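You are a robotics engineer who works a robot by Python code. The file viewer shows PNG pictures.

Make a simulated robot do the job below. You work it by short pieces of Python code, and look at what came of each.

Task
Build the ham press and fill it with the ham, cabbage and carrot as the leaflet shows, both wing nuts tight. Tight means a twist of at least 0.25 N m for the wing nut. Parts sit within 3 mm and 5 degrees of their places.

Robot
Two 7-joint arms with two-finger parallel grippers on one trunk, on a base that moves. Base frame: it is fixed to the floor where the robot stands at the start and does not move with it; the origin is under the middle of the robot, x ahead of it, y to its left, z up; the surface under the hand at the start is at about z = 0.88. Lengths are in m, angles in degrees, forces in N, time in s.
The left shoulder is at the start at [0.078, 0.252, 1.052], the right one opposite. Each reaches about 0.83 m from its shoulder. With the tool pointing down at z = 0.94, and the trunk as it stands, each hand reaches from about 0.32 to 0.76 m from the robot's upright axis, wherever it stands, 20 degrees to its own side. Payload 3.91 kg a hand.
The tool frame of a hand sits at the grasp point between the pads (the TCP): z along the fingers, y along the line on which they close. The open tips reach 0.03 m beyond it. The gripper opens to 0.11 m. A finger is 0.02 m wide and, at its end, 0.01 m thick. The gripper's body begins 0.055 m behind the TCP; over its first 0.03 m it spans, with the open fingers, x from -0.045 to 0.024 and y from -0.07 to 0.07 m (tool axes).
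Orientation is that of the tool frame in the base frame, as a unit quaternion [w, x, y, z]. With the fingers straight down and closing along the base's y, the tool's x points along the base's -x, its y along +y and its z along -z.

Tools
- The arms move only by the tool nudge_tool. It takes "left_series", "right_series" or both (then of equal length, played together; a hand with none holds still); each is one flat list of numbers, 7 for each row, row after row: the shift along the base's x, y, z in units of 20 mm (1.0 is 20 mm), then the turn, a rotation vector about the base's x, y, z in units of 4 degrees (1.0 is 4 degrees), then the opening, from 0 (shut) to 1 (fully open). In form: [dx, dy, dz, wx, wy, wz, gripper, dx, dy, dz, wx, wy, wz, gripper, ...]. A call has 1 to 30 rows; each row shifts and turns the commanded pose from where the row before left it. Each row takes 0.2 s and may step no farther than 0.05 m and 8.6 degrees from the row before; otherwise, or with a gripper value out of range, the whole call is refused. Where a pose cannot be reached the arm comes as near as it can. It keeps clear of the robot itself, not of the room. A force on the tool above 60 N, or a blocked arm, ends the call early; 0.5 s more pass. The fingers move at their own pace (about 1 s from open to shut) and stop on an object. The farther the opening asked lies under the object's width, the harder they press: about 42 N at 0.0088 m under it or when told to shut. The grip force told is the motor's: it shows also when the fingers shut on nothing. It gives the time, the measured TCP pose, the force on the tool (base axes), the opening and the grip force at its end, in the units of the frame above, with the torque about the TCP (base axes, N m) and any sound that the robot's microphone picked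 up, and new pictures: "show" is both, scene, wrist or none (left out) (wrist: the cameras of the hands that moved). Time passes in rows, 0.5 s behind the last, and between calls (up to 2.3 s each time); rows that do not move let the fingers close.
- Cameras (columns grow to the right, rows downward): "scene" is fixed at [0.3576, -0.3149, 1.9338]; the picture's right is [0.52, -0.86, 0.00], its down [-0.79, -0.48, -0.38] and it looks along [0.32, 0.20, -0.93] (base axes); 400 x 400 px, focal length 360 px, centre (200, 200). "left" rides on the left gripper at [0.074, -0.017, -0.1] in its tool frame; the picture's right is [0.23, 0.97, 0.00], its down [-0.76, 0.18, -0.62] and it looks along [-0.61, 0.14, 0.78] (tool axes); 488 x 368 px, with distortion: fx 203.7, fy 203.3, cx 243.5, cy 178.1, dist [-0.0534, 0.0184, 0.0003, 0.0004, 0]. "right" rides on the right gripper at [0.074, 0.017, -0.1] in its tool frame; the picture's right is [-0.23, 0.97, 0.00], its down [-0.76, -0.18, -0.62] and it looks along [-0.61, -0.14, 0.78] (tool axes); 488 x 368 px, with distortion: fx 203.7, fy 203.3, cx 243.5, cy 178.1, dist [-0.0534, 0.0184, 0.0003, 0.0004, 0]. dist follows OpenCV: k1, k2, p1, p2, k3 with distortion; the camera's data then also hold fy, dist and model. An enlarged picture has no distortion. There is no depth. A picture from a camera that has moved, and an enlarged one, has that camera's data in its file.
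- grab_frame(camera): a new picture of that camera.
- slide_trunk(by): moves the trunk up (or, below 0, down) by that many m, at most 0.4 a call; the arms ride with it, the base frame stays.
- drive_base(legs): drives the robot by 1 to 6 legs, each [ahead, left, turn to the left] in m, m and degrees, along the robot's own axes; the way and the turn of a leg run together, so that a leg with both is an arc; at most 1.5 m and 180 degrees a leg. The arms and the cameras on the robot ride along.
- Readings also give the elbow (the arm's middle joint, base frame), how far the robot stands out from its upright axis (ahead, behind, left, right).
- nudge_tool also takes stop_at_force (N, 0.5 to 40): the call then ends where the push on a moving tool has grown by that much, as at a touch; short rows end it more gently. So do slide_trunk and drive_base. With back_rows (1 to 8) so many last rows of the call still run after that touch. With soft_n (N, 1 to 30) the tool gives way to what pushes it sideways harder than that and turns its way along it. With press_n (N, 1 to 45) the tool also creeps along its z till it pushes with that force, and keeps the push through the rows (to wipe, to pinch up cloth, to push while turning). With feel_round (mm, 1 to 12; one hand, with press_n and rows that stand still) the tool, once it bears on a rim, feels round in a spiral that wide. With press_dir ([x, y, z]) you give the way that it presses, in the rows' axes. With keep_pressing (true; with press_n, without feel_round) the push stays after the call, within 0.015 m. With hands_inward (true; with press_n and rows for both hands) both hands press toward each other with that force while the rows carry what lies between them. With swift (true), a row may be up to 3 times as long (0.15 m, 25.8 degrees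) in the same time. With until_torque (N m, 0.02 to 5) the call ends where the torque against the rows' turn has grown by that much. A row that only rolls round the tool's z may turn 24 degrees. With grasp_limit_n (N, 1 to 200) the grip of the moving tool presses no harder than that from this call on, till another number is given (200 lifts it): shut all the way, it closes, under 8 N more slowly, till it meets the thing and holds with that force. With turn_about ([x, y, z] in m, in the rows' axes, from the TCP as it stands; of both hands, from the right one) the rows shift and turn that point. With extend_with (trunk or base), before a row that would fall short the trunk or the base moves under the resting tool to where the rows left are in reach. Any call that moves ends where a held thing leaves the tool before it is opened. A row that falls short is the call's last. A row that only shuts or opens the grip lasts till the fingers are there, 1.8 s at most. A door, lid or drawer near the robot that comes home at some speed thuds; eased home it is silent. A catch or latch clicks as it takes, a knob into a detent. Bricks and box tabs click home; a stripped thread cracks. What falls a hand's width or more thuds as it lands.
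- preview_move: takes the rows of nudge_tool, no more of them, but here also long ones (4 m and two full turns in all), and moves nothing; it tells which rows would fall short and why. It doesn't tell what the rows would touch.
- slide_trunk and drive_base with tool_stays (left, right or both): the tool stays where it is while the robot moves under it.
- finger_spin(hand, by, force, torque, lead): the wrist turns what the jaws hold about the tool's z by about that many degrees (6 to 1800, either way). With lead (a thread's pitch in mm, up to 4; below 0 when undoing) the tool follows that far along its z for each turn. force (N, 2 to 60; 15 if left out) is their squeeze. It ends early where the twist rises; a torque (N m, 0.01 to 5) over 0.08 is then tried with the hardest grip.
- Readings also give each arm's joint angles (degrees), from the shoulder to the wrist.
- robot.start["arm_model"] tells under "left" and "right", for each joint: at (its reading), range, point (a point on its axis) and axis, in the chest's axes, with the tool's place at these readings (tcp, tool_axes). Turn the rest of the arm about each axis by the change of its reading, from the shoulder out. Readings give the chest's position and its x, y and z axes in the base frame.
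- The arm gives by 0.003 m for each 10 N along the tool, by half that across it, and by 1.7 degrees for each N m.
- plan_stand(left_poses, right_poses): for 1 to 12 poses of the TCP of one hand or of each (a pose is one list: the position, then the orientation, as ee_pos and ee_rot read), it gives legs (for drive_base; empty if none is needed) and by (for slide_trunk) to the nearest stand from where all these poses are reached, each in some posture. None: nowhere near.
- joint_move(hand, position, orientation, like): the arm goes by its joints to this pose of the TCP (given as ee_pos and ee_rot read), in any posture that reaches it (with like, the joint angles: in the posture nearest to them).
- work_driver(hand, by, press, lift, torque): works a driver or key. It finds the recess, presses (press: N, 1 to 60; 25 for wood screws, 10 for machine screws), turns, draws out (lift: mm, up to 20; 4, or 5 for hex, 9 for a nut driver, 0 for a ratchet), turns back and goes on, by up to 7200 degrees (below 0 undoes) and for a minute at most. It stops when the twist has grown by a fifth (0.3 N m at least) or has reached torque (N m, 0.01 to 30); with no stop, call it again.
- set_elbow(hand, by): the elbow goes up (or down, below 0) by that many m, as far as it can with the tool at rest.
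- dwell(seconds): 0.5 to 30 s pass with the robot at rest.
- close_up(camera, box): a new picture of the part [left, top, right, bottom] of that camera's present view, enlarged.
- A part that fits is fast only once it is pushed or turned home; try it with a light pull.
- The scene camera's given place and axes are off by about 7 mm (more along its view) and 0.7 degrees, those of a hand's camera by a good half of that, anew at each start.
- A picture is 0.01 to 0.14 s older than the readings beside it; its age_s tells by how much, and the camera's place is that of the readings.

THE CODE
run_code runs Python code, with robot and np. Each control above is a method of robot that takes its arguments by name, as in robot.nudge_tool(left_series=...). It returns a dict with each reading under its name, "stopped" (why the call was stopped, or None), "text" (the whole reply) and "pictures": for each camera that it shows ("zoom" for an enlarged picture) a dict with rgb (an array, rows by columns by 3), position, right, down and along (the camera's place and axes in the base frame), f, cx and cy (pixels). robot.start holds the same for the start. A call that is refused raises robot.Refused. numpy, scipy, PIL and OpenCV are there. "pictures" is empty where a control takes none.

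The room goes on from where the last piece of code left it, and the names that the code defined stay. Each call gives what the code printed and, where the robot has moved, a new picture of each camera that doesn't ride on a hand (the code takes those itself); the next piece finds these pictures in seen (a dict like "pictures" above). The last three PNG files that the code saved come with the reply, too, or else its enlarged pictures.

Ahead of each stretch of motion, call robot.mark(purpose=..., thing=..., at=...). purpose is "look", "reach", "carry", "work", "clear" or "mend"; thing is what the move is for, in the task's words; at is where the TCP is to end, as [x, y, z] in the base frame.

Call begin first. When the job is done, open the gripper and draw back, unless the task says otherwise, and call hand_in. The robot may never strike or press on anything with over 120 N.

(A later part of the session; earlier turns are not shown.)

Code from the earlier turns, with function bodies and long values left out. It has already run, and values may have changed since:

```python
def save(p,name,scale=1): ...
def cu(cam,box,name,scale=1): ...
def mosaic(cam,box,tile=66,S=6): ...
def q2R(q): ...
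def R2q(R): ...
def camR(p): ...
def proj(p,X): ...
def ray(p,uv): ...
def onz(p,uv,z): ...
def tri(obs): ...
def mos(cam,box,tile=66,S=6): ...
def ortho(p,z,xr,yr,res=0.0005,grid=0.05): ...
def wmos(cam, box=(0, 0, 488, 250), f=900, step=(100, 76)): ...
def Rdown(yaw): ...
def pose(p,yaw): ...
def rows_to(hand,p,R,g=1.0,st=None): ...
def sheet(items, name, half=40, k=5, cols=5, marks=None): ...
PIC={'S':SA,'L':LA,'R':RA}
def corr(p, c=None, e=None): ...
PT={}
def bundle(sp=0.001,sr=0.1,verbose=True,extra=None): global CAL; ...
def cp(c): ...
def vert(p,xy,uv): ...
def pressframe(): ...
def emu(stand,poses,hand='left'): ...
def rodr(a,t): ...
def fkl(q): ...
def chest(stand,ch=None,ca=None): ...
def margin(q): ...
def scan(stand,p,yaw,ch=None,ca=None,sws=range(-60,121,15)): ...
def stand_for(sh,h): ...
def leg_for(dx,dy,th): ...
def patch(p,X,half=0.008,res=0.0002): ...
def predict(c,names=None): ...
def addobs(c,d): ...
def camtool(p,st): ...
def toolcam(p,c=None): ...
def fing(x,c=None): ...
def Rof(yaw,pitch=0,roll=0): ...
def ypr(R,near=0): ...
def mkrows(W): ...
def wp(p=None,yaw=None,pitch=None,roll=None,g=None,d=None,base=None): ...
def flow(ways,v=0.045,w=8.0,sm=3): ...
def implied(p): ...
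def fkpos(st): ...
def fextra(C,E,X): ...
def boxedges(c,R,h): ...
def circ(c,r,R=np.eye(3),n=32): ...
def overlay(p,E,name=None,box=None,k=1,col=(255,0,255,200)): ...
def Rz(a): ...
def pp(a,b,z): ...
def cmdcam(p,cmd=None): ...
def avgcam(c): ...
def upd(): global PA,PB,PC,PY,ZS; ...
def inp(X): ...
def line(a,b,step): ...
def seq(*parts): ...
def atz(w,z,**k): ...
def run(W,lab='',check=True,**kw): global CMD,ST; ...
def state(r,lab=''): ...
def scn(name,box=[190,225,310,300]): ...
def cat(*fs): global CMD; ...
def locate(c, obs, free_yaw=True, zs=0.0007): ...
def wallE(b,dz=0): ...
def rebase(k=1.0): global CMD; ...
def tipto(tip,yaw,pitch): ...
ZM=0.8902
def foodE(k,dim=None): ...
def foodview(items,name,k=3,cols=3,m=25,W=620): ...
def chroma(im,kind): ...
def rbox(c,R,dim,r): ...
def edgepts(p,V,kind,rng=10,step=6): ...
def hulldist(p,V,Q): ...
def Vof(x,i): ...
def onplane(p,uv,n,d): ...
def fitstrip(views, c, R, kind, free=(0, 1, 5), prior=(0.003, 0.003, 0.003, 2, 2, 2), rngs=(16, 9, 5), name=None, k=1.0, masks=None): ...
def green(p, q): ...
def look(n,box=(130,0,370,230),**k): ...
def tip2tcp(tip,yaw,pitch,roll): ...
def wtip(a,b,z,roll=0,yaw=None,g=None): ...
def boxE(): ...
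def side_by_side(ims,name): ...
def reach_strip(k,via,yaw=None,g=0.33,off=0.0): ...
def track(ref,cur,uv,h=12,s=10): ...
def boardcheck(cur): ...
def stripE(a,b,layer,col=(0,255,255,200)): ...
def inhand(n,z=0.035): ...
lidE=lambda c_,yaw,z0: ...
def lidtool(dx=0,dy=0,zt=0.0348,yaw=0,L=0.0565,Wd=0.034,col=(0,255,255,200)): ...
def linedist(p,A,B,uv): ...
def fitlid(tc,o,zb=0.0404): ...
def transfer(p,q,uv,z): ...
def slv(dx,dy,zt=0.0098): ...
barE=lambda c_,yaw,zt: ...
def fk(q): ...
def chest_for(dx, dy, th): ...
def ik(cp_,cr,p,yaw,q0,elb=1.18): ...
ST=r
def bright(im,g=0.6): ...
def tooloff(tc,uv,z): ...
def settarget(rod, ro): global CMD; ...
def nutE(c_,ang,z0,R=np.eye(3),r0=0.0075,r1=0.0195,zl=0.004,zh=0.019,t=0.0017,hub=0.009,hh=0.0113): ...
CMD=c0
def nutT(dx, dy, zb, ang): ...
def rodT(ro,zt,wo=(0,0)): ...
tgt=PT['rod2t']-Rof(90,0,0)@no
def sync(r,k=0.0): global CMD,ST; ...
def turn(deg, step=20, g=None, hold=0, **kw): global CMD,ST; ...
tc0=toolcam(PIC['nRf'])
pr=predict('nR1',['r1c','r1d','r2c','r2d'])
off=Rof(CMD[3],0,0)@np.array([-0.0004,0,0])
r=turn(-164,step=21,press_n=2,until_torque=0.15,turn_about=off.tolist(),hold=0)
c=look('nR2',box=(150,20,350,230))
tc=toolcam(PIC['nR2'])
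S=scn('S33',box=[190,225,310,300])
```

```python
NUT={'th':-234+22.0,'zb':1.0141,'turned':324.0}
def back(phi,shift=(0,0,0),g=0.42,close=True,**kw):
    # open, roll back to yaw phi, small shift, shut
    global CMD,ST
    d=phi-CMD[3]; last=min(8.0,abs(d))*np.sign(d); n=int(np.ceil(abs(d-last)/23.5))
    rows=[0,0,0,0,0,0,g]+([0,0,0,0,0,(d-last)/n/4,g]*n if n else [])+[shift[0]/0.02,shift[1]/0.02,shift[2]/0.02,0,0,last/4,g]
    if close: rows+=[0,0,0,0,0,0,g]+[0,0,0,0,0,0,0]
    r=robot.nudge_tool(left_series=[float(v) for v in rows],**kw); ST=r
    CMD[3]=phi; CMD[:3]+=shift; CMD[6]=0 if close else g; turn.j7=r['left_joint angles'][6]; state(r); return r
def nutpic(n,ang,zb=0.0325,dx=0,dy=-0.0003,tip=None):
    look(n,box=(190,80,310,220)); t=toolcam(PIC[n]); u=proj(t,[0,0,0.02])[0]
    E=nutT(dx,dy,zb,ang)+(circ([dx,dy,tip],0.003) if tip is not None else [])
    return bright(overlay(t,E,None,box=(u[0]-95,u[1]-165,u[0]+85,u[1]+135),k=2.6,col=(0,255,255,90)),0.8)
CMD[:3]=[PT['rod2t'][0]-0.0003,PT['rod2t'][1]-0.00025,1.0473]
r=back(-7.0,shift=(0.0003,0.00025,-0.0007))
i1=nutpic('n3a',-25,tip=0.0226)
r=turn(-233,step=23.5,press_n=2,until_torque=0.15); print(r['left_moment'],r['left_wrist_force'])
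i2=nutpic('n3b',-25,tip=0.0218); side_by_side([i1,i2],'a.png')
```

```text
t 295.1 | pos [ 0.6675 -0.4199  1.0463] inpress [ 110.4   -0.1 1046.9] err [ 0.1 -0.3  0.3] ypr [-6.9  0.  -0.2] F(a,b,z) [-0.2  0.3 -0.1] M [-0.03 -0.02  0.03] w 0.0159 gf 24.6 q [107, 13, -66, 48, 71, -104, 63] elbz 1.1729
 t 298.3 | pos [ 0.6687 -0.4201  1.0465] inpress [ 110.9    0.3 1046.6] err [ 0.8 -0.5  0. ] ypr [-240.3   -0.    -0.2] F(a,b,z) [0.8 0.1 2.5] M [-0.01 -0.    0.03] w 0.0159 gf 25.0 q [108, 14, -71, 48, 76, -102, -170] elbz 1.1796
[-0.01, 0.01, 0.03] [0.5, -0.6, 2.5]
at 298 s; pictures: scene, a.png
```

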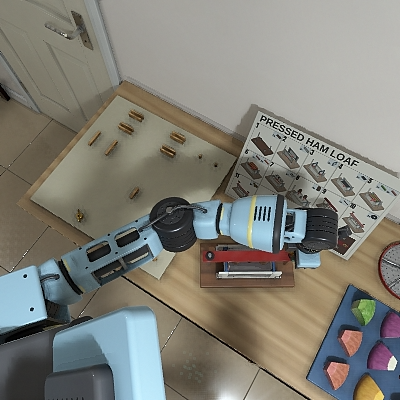

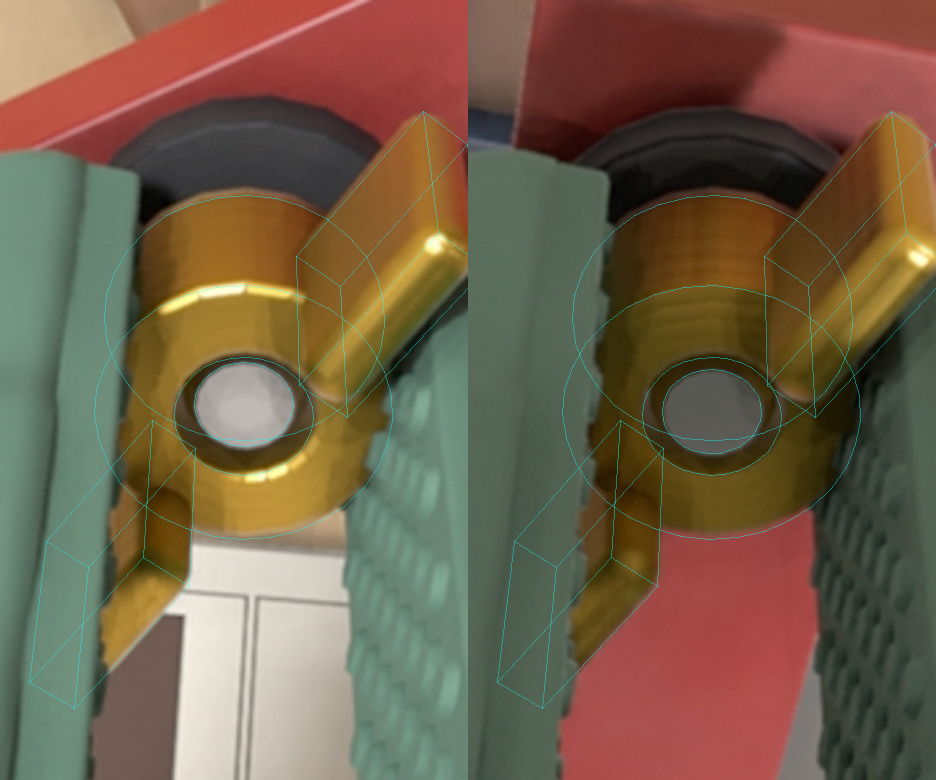

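```python
NUT.update(th=-265.0,zb=1.0133,turned=557.0)
def stroke(phi0,deg,shift=(0,0,0),pic=None,tq=0.15,step=23.5,press=2,rodz=1.024):
    r=back(phi0,shift=shift)
    dl=(NUT['th']-phi0+90)%180-90
    y0=CMD[3]; kw=dict(press_n=press) if press else {}
    r=turn(-deg,step=step,until_torque=tq,**kw); d=CMD[3]-y0
    NUT['th']=CMD[3]+dl; NUT['zb']+=d/360*0.00125; NUT['turned']-=d
    z=0.5*(r['left_ee_pos'][2]+fkpos(r)[2]); CMD[2]=z
    print('   delta',round(dl),'NUT',{k:round(v,4) for k,v in NUT.items()},'zb tool',round(z-NUT['zb'],4),'F',r['left_wrist_force'],'M',r['left_moment'])
    return nutpic(pic or 'ntmp',dl,tip=0.0325-(rodz-NUT['zb']))
i1=stroke(97.5,337); i2=stroke(97.5,337); side_by_side([i1,i2],'a.png')
```

```text
t 304.1 | pos [ 0.6686 -0.4197  1.0463] inpress [ 110.3   -0.2 1046. ] err [ 0.1 -0.2 -0.6] ypr [97.5 -0.  -0.3] F(a,b,z) [0.3 0.1 0. ] M [0.04 0.02 0.  ] w 0.0168 gf 25.2 q [99, 8, -44, 48, 49, -112, 162] elbz 1.1427
 t 308.5 | pos [ 0.6669 -0.4189  1.0434] inpress [ 109.4   -0.6 1044.1] err [-0.8  0.3 -2.5] ypr [-239.6   -0.1   -0.1] F(a,b,z) [-0.   0.4 -0.2] M [ 0.   -0.01  0.04] w 0.0168 gf 25.2 q [106, 13, -66, 48, 70, -104, -170] elbz 1.1707
   delta -2 NUT {'th': np.float64(-242.0), 'zb': np.float64(1.0121), 'turned': np.float64(894.0)} zb tool 0.032 F [0.3, 0.2, -0.2] M [-0.01, -0.01, 0.04]
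 t 314.0 | pos [ 0.667  -0.4188  1.0429] inpress [ 109.4   -0.6 1043. ] err [-0.8  0.4 -1.1] ypr [97.4  0.1 -0.2] F(a,b,z) [-0.2  0.   0. ] M [-0.01 -0.04  0.  ] w 0.016 gf 24.6 q [96, 4, -30, 48, 34, -116, 157] elbz 1.1252
 t 318.4 | pos [ 0.6665 -0.4201  1.0428] inpress [ 109.9   -1.1 1042.7] err [-0.9 -0.3 -1.4] ypr [-239.5   -0.1   -0.1] F(a,b,z) [0.9 0.7 1.4] M [0.04 0.07 0.06] w 0.016 gf 25.0 q [104, 12, -61, 48, 66, -105, -171] elbz 1.1668
   delta 20 NUT {'th': np.float64(-219.0), 'zb': np.float64(1.011), 'turned': np.float64(1231.0)} zb tool 0.0318 F [1.1, -0.4, 1.4] M [0.08, 0.0, 0.06]
at 318 s; pictures: scene, a.png
```

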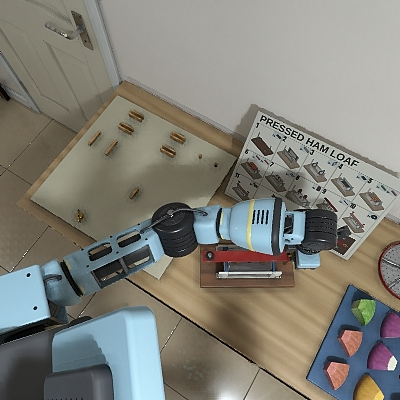

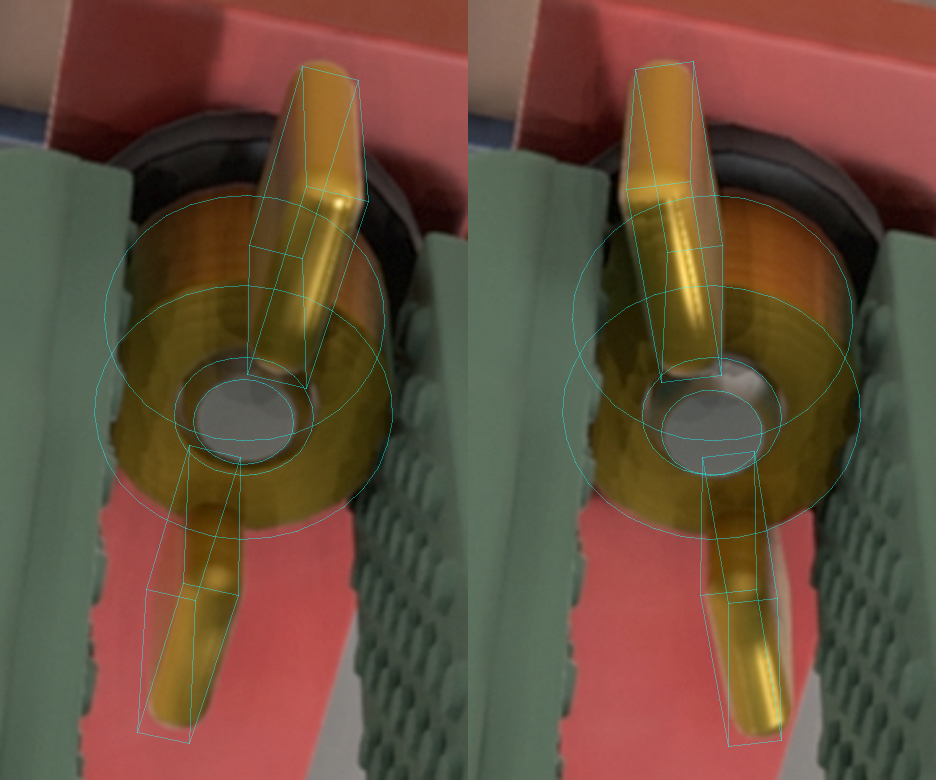

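```python
print(ST['left_elbow'])
i1=stroke(-14,226,shift=(0.0002,0,0.0003)); i2=stroke(70,310); side_by_side([i1,i2],'a.png')
S=scn('S34',box=[190,225,310,300]); boardcheck(S)
def bartilt(S,ref='S32'):
    for n,uv in dict(barNL=(78,219),barFL=(78,158),wash=(95,186),barNR=(660,213),barFR=(654,151)).items():
        d,mx=track(cp(ref),S,uv,h=8); print(n,np.round(d,2).tolist(),'%.2f'%mx,end=' | ')
    print()
bartilt(S); save(S,'s.png',1.6)
```

```text
[0.5337, -0.1513, 1.1668]
 t 322.9 | pos [ 0.6664 -0.4204  1.0423] inpress [ 110.    -1.3 1042.1] err [-1.3 -0.5 -0.9] ypr [-14.2   0.   -0.2] F(a,b,z) [-0.3  0.5  0.2] M [ 0.07 -0.01 -0.02] w 0.016 gf 25.0 q [99, 8, -44, 48, 49, -112, 50] elbz 1.14
 t 326.0 | pos [ 0.6674 -0.419   1.0415] inpress [ 109.9   -0.7 1041.2] err [-0.8 -0.1 -1.8] ypr [-240.     0.3    0. ] F(a,b,z) [0.2 2.2 0.1] M [ 0.   -0.01  0.03] w 0.016 gf 24.0 q [104, 13, -62, 48, 66, -105, -171] elbz 1.1618
   delta -25 NUT {'th': np.float64(-265.0), 'zb': np.float64(1.0102), 'turned': np.float64(1457.0)} zb tool 0.0311 F [2.0, 1.0, 0.1] M [-0.01, -0.01, 0.03]
 t 331.2 | pos [ 0.6667 -0.4211  1.042 ] inpress [ 110.9   -1.7 1041.5] err [-1.2 -1.5  0.3] ypr [69.9 -0.1  0.1] F(a,b,z) [0.1 0.3 0. ] M [0.   0.02 0.01] w 0.016 gf 24.7 q [96, 4, -31, 48, 34, -115, 130] elbz 1.1203
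 t 335.4 | pos [ 0.6677 -0.4205  1.0414] inpress [ 110.9   -0.7 1040.8] err [-0.3 -1.  -0.5] ypr [-240.4    0.1    0.2] F(a,b,z) [2.5 2.7 3.2] M [ 0.05 -0.15  0.06] w 0.016 gf 24.8 q [104, 12, -60, 48, 65, -105, -172] elbz 1.1607
   delta 25 NUT {'th': np.float64(-215.0), 'zb': np.float64(1.0091), 'turned': np.float64(1767.0)} zb tool 0.0317 F [3.6, -0.8, 3.2] M [-0.1, -0.12, 0.06]
rod1 [0.0, 0.23] 0.85 | rod2 [4.6, 1.27] 0.28 | s1 [4.6, -4.6] 0.56 | s3 [-2.99, -0.46] 0.16 | s2 [0.0, -0.12] 0.95 | s4 [-0.12, -0.0] 0.91 | cornerNL [-0.12, 0.12] 0.83 | cornerNR [0.0, -0.0] 0.99 | cornerFR [-1.27, 4.6] 0.68 | w1L [0.46, -0.46] 0.95 | w1R [-1.5, 4.6] 0.40 | w2L [-0.12, 0.12] 0.99 | w2R [-0.12, 0.34] 1.00 | 
barNL [1.25, -2.75] 0.91 | barFL [-1.0, -2.75] 0.59 | wash [1.0, -4.25] 0.95 | barNR [-7.25, 10.0] 0.70 | barFR [-7.25, 10.0] 0.49 |
at 335 s; pictures: scene, a.png, s.png
```

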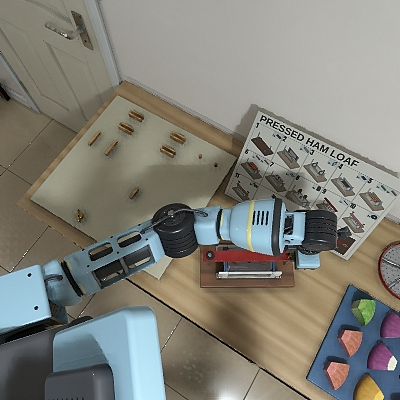

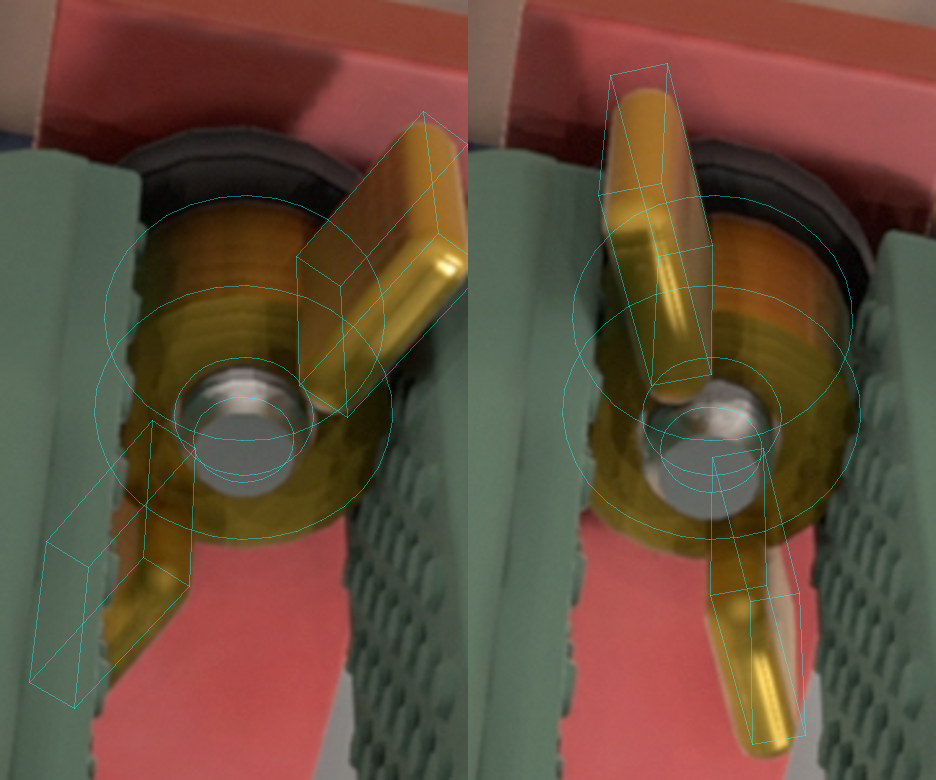

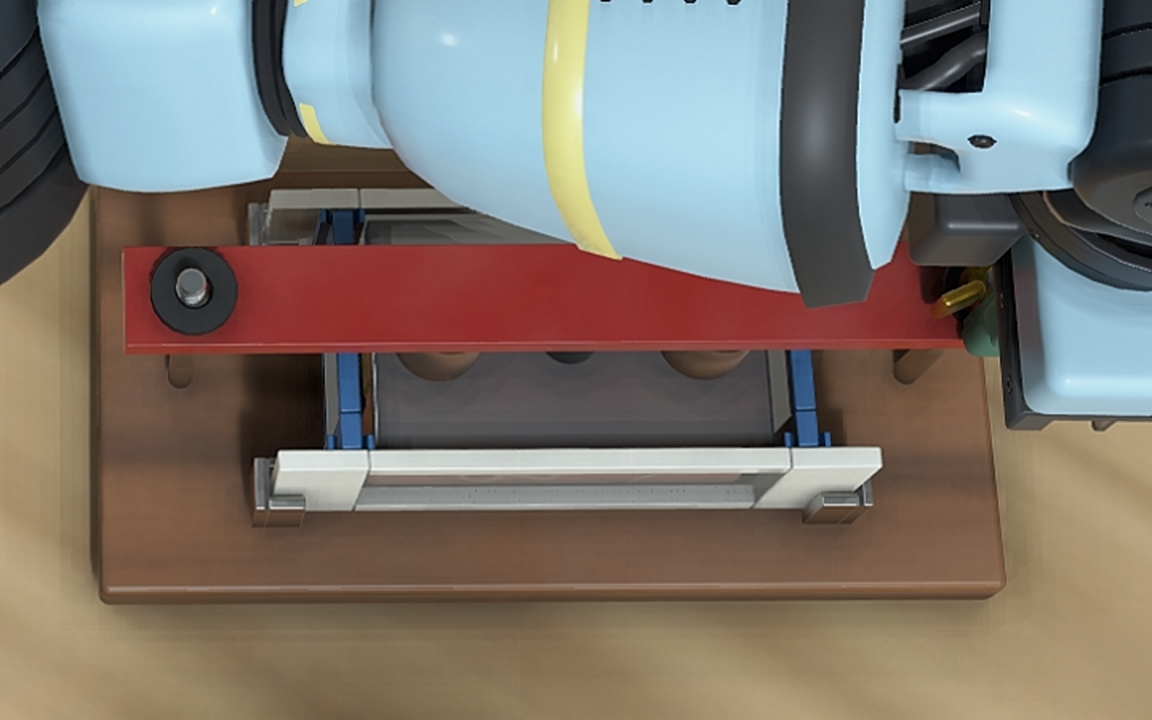

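```python
NUT_A=dict(NUT)
robot.mark(purpose='clear',thing='wing nut',at=[PT['rod2t'][0],PT['rod2t'][1],1.08])
r=run([wp(g=0.26)])
nL=PT['nutL']; YL=38.5-180+15
robot.mark(purpose='reach',thing='wing nut',at=[nL[0],nL[1],0.9228])
W=[wp(d=[0,0,0.01]),wp(d=[0,0,0.024])]
c0=CMD.copy(); CMD=W[-1].copy()
W+=flow([wp(d=[0,0,0.012]),wp(pp(0.09,0.04,1.088),-232,g=0.28),wp([0.645,-0.14,1.07],-190,g=0.28),wp([0.555,0.10,1.03],-145,g=0.28),wp([nL[0]+0.008,nL[1]-0.004,0.99],YL,g=0.28),wp([nL[0],nL[1],0.97],YL,g=0.28),wp([nL[0],nL[1],0.945],YL,g=0.28)],v=0.042)
CMD=c0
r=run(W); rebase(0.8)
c=look('nLa',box=(170,50,330,200))
overlay(c,nutE(nL,38.5,ZM),'b.png',k=1.6,col=(0,255,255,130))
S=scn('S35',box=[190,225,310,300]); bartilt(S)
overlay(S,nutE(PT['rod2t'],NUT['th'],NUT['zb']),'s.png',k=2,col=(0,255,255,130))
```

```text
t 336.3 | pos [ 0.6677 -0.4204  1.0413] inpress [ 110.9   -1.  1040.6] err [-0.5 -1.2 -0.2] ypr [-240.5    0.1    0.2] F(a,b,z) [-0.   0.3  0.1] M [-0.    0.04  0.  ] w 0.0288 gf 0.0 q [104, 12, -60, 48, 65, -105, -172] elbz 1.1607
 t 341.1 | pos [0.4831 0.1833 0.9441] inpress [-502.4  151.1  944.4] err [ 0.2 -1.8 -0.6] ypr [-126.9    0.    -0.3] F(a,b,z) [ 0.3  0.4 -1.4] M [-0.02  0.02  0.02] w 0.0303 gf 0.0 q [102, 136, -99, 136, 84, -74, -87] elbz 1.2202
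  rebase [ 0.7 -2.1 -0.3] [-0.43  0.04 -0.35]
barNL [1.25, -2.5] 0.90 | barFL [-1.0, -2.75] 0.73 | wash [1.0, -4.25] 0.95 | barNR [-1.25, -0.5] 0.99 | barFR [-1.75, 0.0] 0.93 |
at 341 s; pictures: scene, b.png, s.png
```

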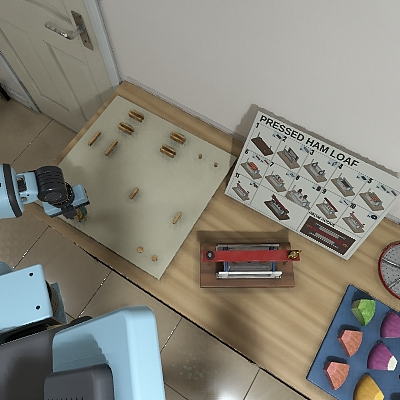

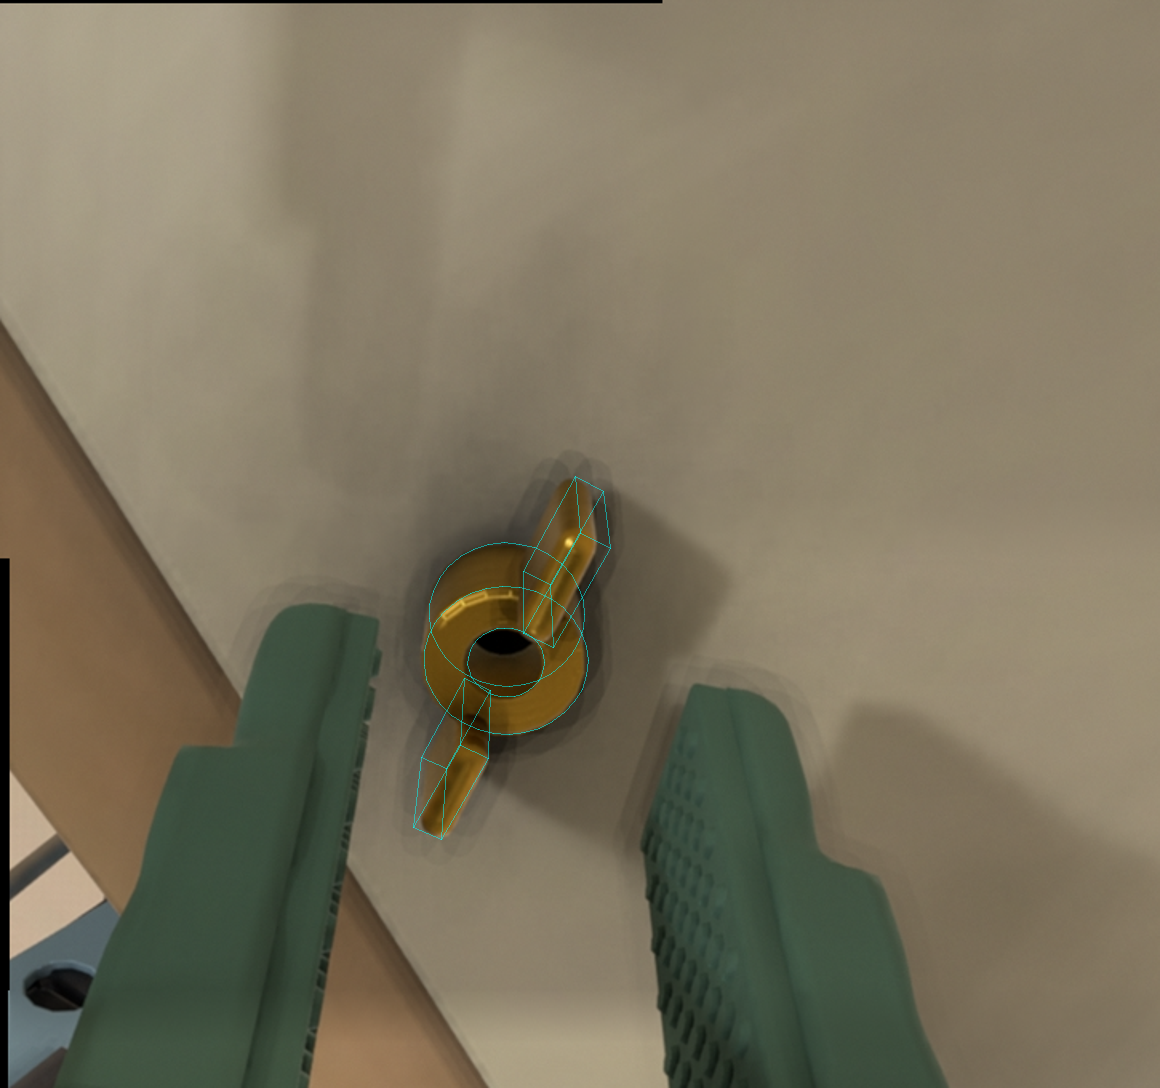

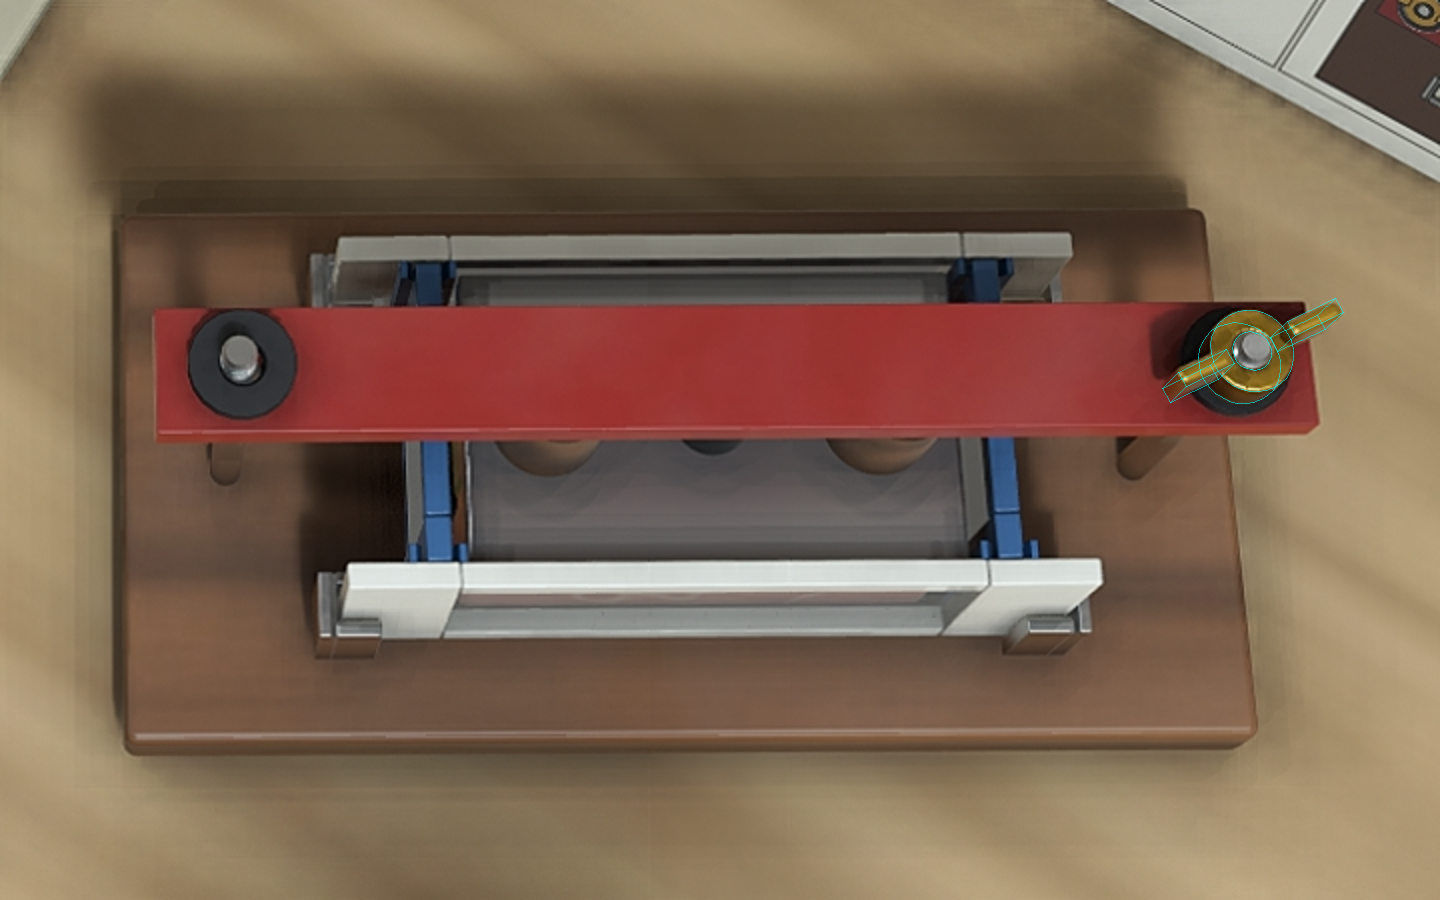

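```python
m=locate('nLa',{'nutL':(504/1.6,662/1.6)}); print(m[:3]-CMD[:3]); CMD[:3]=0.8*m[:3]+0.2*CMD[:3]
r=run([wp([nL[0],nL[1],z],g=0.225) for z in (0.938,0.931,0.926,0.9228)],stop_at_force=3); print(r['stopped'])
r=run([wp(g=0)],grasp_limit_n=30); rebase(0)
i1=nutpic('nLg',-12.5,zb=0.0326)
robot.mark(purpose='carry',thing='wing nut',at=pp(-0.110,0,1.0485).tolist())
r1=PT['rod1t']
W=[wp(d=[0,0,0.006])]+flow([wp(d=[0,0,0.04]),wp([0.525,0.14,0.99],-100),wp([0.59,-0.04,1.04],-40),wp(pp(-0.13,0.05,1.095),5),wp([r1[0],r1[1],1.102],30),wp([r1[0],r1[1],1.08],30)],v=0.04)
r=run(W); rebase(0.7)
c=look('nLh',box=(150,20,350,230)); tc=toolcam(PIC['nLh'])
i2=overlay(tc,nutT(0,-0.0003,0.0326,-12.5)+circ([0,0,CMD[2]-1.024],0.0032),None,box=(330,440,510,700),k=4,col=(0,255,255,110))
side_by_side([i1,i2],'a.png')
```

```text
located [-501.8  151.5  944.9] [-67.6    0.02  -0.18] res [0. 0.]
[ 0.0003 -0.0005  0.0001]
 t 342.5 | pos [0.4817 0.1859 0.9225] inpress [-505.   151.   922.3] err [-1.2  0.3 -0.5] ypr [-126.4    0.    -0.4] F(a,b,z) [ 0.3  0.4 -0.5] M [-0.04 -0.07  0.04] w 0.0242 gf 0.1 q [103, 134, -104, 135, 80, -71, -86] elbz 1.2135
None
 t 343.4 | pos [0.4817 0.1859 0.9226] inpress [-505.1  151.1  922.5] err [-1.2  0.4 -0.3] ypr [-126.4    0.    -0.4] F(a,b,z) [-0.2 -0.2  0.2] M [0.   0.02 0.01] w 0.0161 gf 25.2 q [102, 134, -104, 135, 80, -71, -86] elbz 1.2135
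  rebase [-0.5  0.4 -0. ] [ 0.07  0.   -0.33]
 t 348.8 | pos [ 0.5529 -0.2286  1.0797] inpress [-112.3   -1.1 1078.2] err [-2.   1.4 -1.8] ypr [29.7  0.1 -0.3] F(a,b,z) [-0.  -0.4  0.1] M [ 0.07 -0.01  0.01] w 0.016 gf 24.2 q [112, 52, -76, 113, 97, -103, 130] elbz 1.1951
  rebase [-2.1  1.1 -1.7] [-0.18  0.17 -0.35]
at 349 s; pictures: scene, a.png
```

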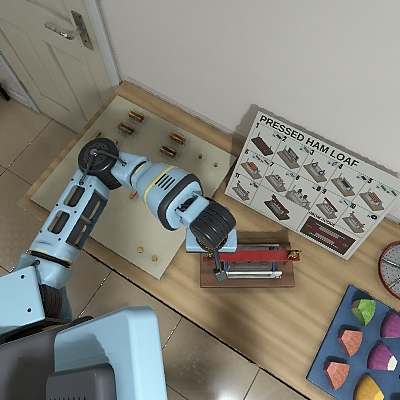

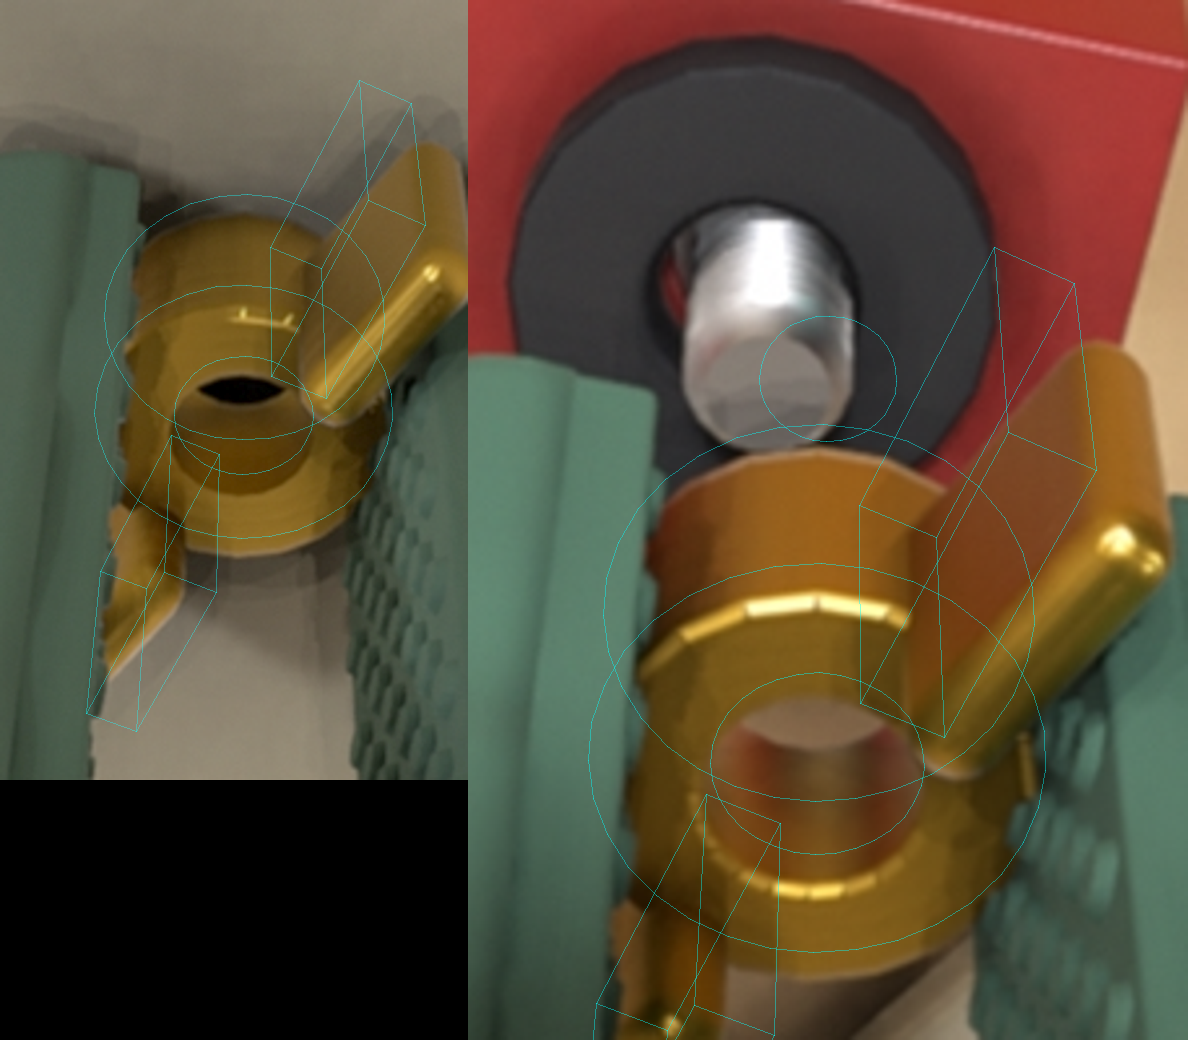

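```python
no=np.array([-0.0012,-0.0004,0]); zt=CMD[2]-1.024
ro=tooloff(tc,(330+300/4,440+392/4),zt); print(ro)
wo=(0.0004,-0.0007)
def rodT(ro,zt,wo=(0,0),dw=0.0115):
    return circ([ro[0],ro[1],zt],0.003)+circ([ro[0],ro[1],zt+0.001],0.004)+circ([ro[0]+wo[0],ro[1]+wo[1],zt+dw],0.0118)+circ([ro[0]+wo[0],ro[1]+wo[1],zt+dw],0.005)
a1=overlay(tc,rodT(ro,zt,wo)+nutT(no[0],no[1],0.0326,-25),None,box=(330,430,510,700),k=3.6,col=(0,255,255,110))
settarget('rod1t',ro)
tgt=PT['rod1t']-Rof(30,0,0)@no; print(inp(tgt))
r=run([wp([tgt[0],tgt[1],z],30) for z in (1.073,1.066,1.062,1.060)]); rebase(0)
c=look('nLd',box=(150,20,350,230)); tc=toolcam(PIC['nLd'])
a2=overlay(tc,rodT(no,CMD[2]-1.024,wo),None,box=(330,430,510,700),k=3.6,col=(0,255,255,110))
side_by_side([bright(a1,0.8),bright(a2,0.8)],'a.png')
```

```text
[-0.0012 -0.0026  0.0548]
  from rod [-112.7   -1.3 1078.8] cmd [-111.5   -0.9 1078.8]
[-110.5   -1.3 1024. ]
 t 350.1 | pos [ 0.5545 -0.2304  1.0601] inpress [-110.    -0.2 1060.3] err [1.2 0.1 0.3] ypr [30.3  0.2 -0.1] F(a,b,z) [ 1.2 -0.4  0.3] M [0.01 0.01 0.02] w 0.016 gf 24.6 q [110, 53, -78, 113, 94, -100, 130] elbz 1.1922
  rebase [1.5 0.4 0.1] [ 0.25  0.17 -0.01]
at 350 s; pictures: scene, a.png
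```

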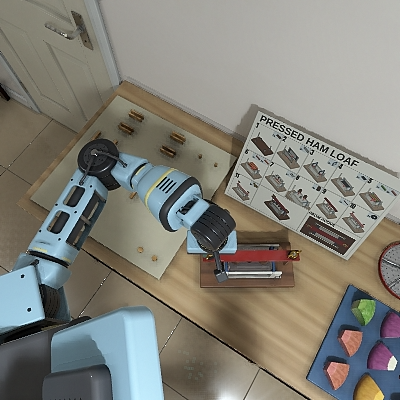

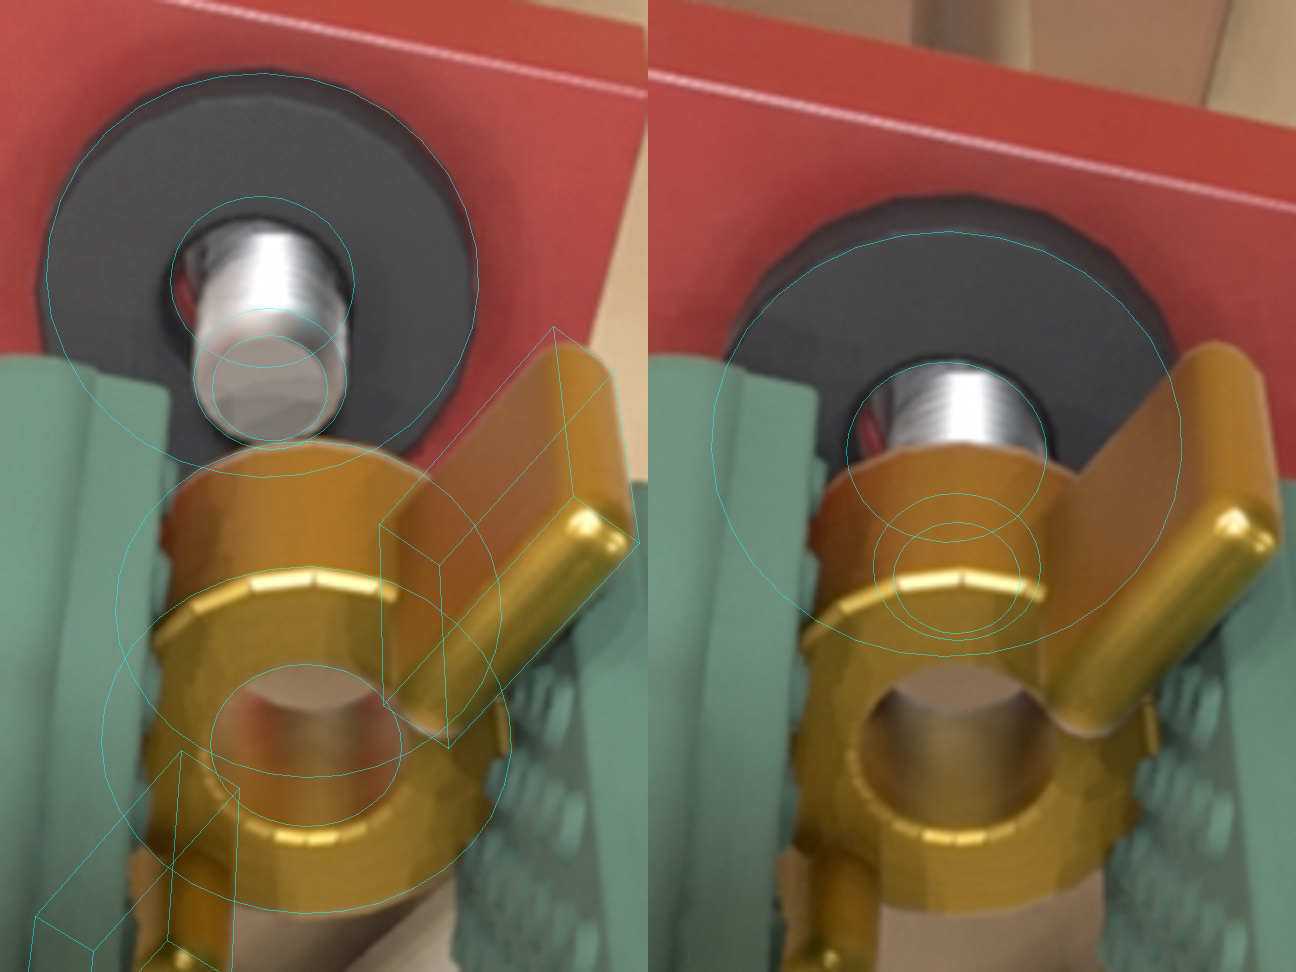

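```python
settarget('rod1t',no+np.array([0.0014,0.0006,0]))
r=run([wp([tgt[0],tgt[1],z],30) for z in (1.0595,1.0585,1.0572,1.056,1.0545,1.053,1.051,1.0498,1.0488,1.0478,1.0468,1.0458,1.0448)],stop_at_force=3); print(r['stopped']); rebase(0)
c=look('nLe',box=(150,20,350,230)); tc=toolcam(PIC['nLe'])
bright(overlay(tc,rodT(no,CMD[2]-1.024,wo)+nutT(no[0],no[1],0.0326,-25),None,box=(330,470,510,700),k=4,col=(0,255,255,90)),0.8).save('a.png')
```

```text
from rod [-109.9    0.1 1024. ] cmd [-110.5   -1.3 1060. ]
 t 352.9 | pos [ 0.554  -0.2306  1.0471] inpress [-110.    -1.6 1047.5] err [-0.1 -0.6  0. ] ypr [30.1  0.1 -0. ] F(a,b,z) [0.6 1.2 1. ] M [-0.01 -0.03 -0.02] w 0.016 gf 25.3 q [108, 53, -78, 114, 93, -99, 130] elbz 1.1832
   STOP stopped in row 12 (left hand): the force on the tool changed by as much as was asked; the commanded pose now lies on the row's line, as far along as the tool got
stopped in row 12 (left hand): the force on the tool changed by as much as was asked; the commanded pose now lies on the row's line, as far along as the tool got
  rebase [ 0.2 -0.8 -0.1] [ 0.19  0.11 -0.14]
at 353 s; pictures: scene, a.png
```

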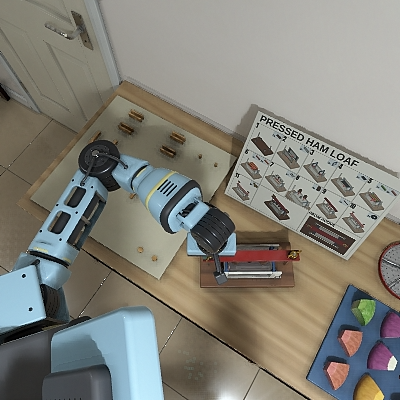

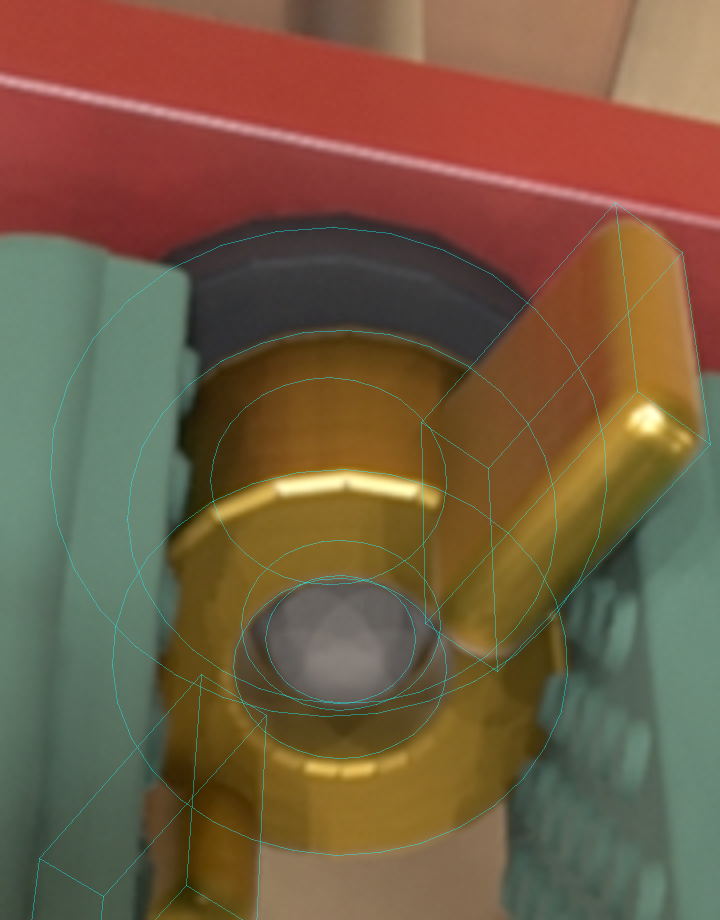

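```python
robot.mark(purpose='work',thing='wing nut',at=[PT['rod1t'][0],PT['rod1t'][1],1.041])
turn.j7=ST['left_joint angles'][6]
off=Rof(CMD[3],0,0)@np.array([-0.0012,0,0])
i1=nutpic('nB0',-25,dx=-0.0012,dy=-0.0004,tip=0.0235)
r=turn(-296,step=21,press_n=3,until_torque=0.15,turn_about=off.tolist()); print(r['left_moment'],r['left_wrist_force'])
i2=nutpic('nB1',-25,dx=-0.0012,dy=-0.0004,tip=0.0225); side_by_side([i1,i2],'a.png')
```

```text
t 356.9 | pos [ 0.5547 -0.2316  1.0464] inpress [-108.9   -0.9 1046.6] err [ 1.2 -1.2 -0.9] ypr [-265.9    0.3    0.2] F(a,b,z) [2.4 2.2 2. ] M [ 0.01 -0.03  0.03] w 0.016 gf 25.1 q [100, 51, -68, 114, 89, -105, -166] elbz 1.1577
[-0.02, -0.02, 0.03] [3.1, -0.9, 2.0]
at 357 s; pictures: scene, a.png
```

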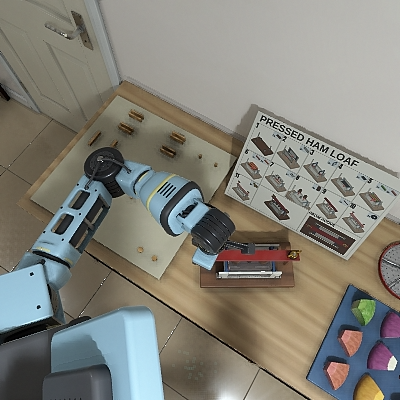

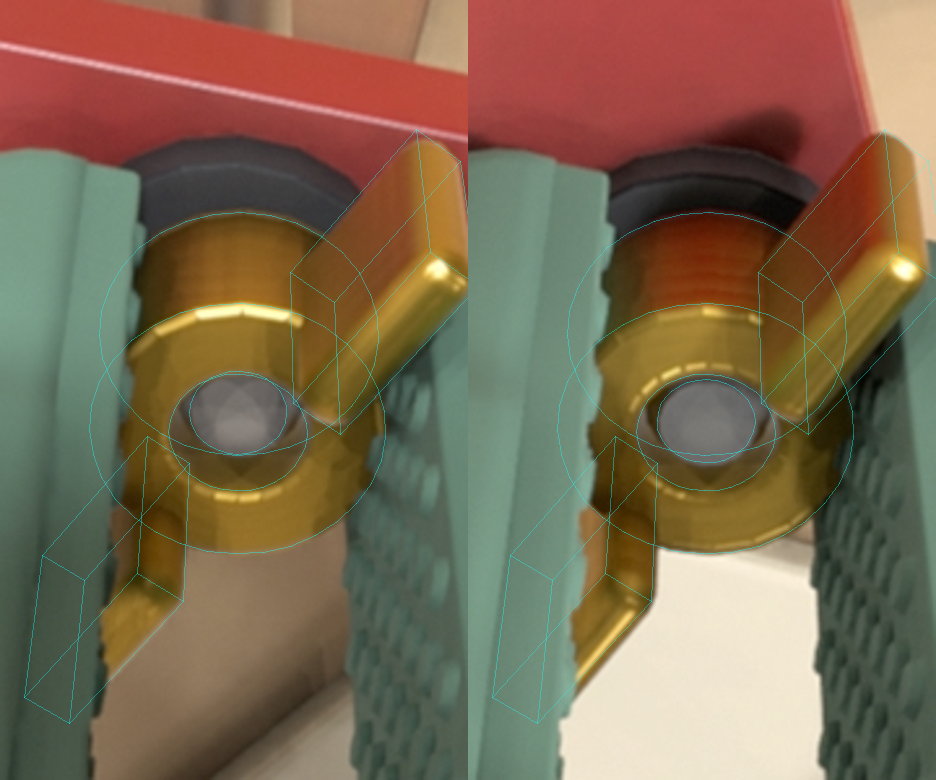

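```python
NUT=dict(th=-290.0,zb=1.0139,turned=296.0)
CMD[:3]=[PT['rod1t'][0]-0.0004,PT['rod1t'][1]-0.0011,1.0465]
i1=stroke(47,313,shift=(0.0004,0.0011,0.0003)); S=scn('S36',box=[190,225,310,300]); bartilt(S)
i2=stroke(-41,225); side_by_side([i1,i2],'a.png')
S=scn('S37',box=[190,225,310,300]); bartilt(S); save(S,'s.png',1.6)
```

```text
t 362.4 | pos [ 0.5545 -0.23    1.0457] inpress [-110.5   -0.7 1046.6] err [-0.7  0.  -0.2] ypr [47.2 -0.2 -0.1] F(a,b,z) [-0.1  0.1 -0. ] M [-0.   -0.02  0.01] w 0.016 gf 24.9 q [103, 52, -72, 114, 90, -103, 147] elbz 1.1679
 t 367.1 | pos [ 0.5542 -0.2317  1.0448] inpress [-110.    -1.3 1045.3] err [-1.  -0.8 -1.5] ypr [-265.9   -0.2   -0.1] F(a,b,z) [ 0.6 -0.1  0.5] M [ 0.04 -0.    0.04] w 0.016 gf 25.0 q [98, 50, -65, 114, 88, -107, -166] elbz 1.1475
   delta 23 NUT {'th': np.float64(-243.0), 'zb': np.float64(1.0128), 'turned': np.float64(609.0)} zb tool 0.0325 F [0.2, -0.6, 0.5] M [0.02, -0.04, 0.04]
barNL [3.25, 4.0] 0.24 | barFL [-7.25, 6.0] 0.18 | wash [-10.0, -1.75] 0.32 | barNR [-1.0, 0.25] 0.99 | barFR [-1.0, 0.25] 0.90 | 
 t 371.3 | pos [ 0.554  -0.2317  1.0449] inpress [-110.1   -1.4 1045.4] err [-1.1 -0.7  0.1] ypr [-40.9   0.   -0.1] F(a,b,z) [-0.  -0.   0.1] M [-0.07  0.02 -0.01] w 0.0161 gf 20.7 q [100, 51, -68, 114, 89, -105, 59] elbz 1.1575
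 t 374.5 | pos [ 0.5544 -0.2313  1.0445] inpress [-109.8   -1.  1045.1] err [-0.6 -0.7 -0.2] ypr [-266.3   -0.1   -0.1] F(a,b,z) [-0.3 -0.7  2.6] M [0.01 0.   0.06] w 0.0159 gf 24.7 q [97, 50, -65, 114, 88, -107, -167] elbz 1.1454
   delta -22 NUT {'th': np.float64(-288.0), 'zb': np.float64(1.012), 'turned': np.float64(834.0)} zb tool 0.0331 F [-0.7, -0.1, 2.6] M [0.01, -0.01, 0.06]
barNL [-2.75, 3.0] 0.23 | barFL [-8.0, 6.5] 0.19 | wash [-7.0, 0.75] 0.32 | barNR [-1.0, 0.25] 1.00 | barFR [-1.0, 0.25] 0.90 |
at 375 s; pictures: scene, a.png, s.png
```

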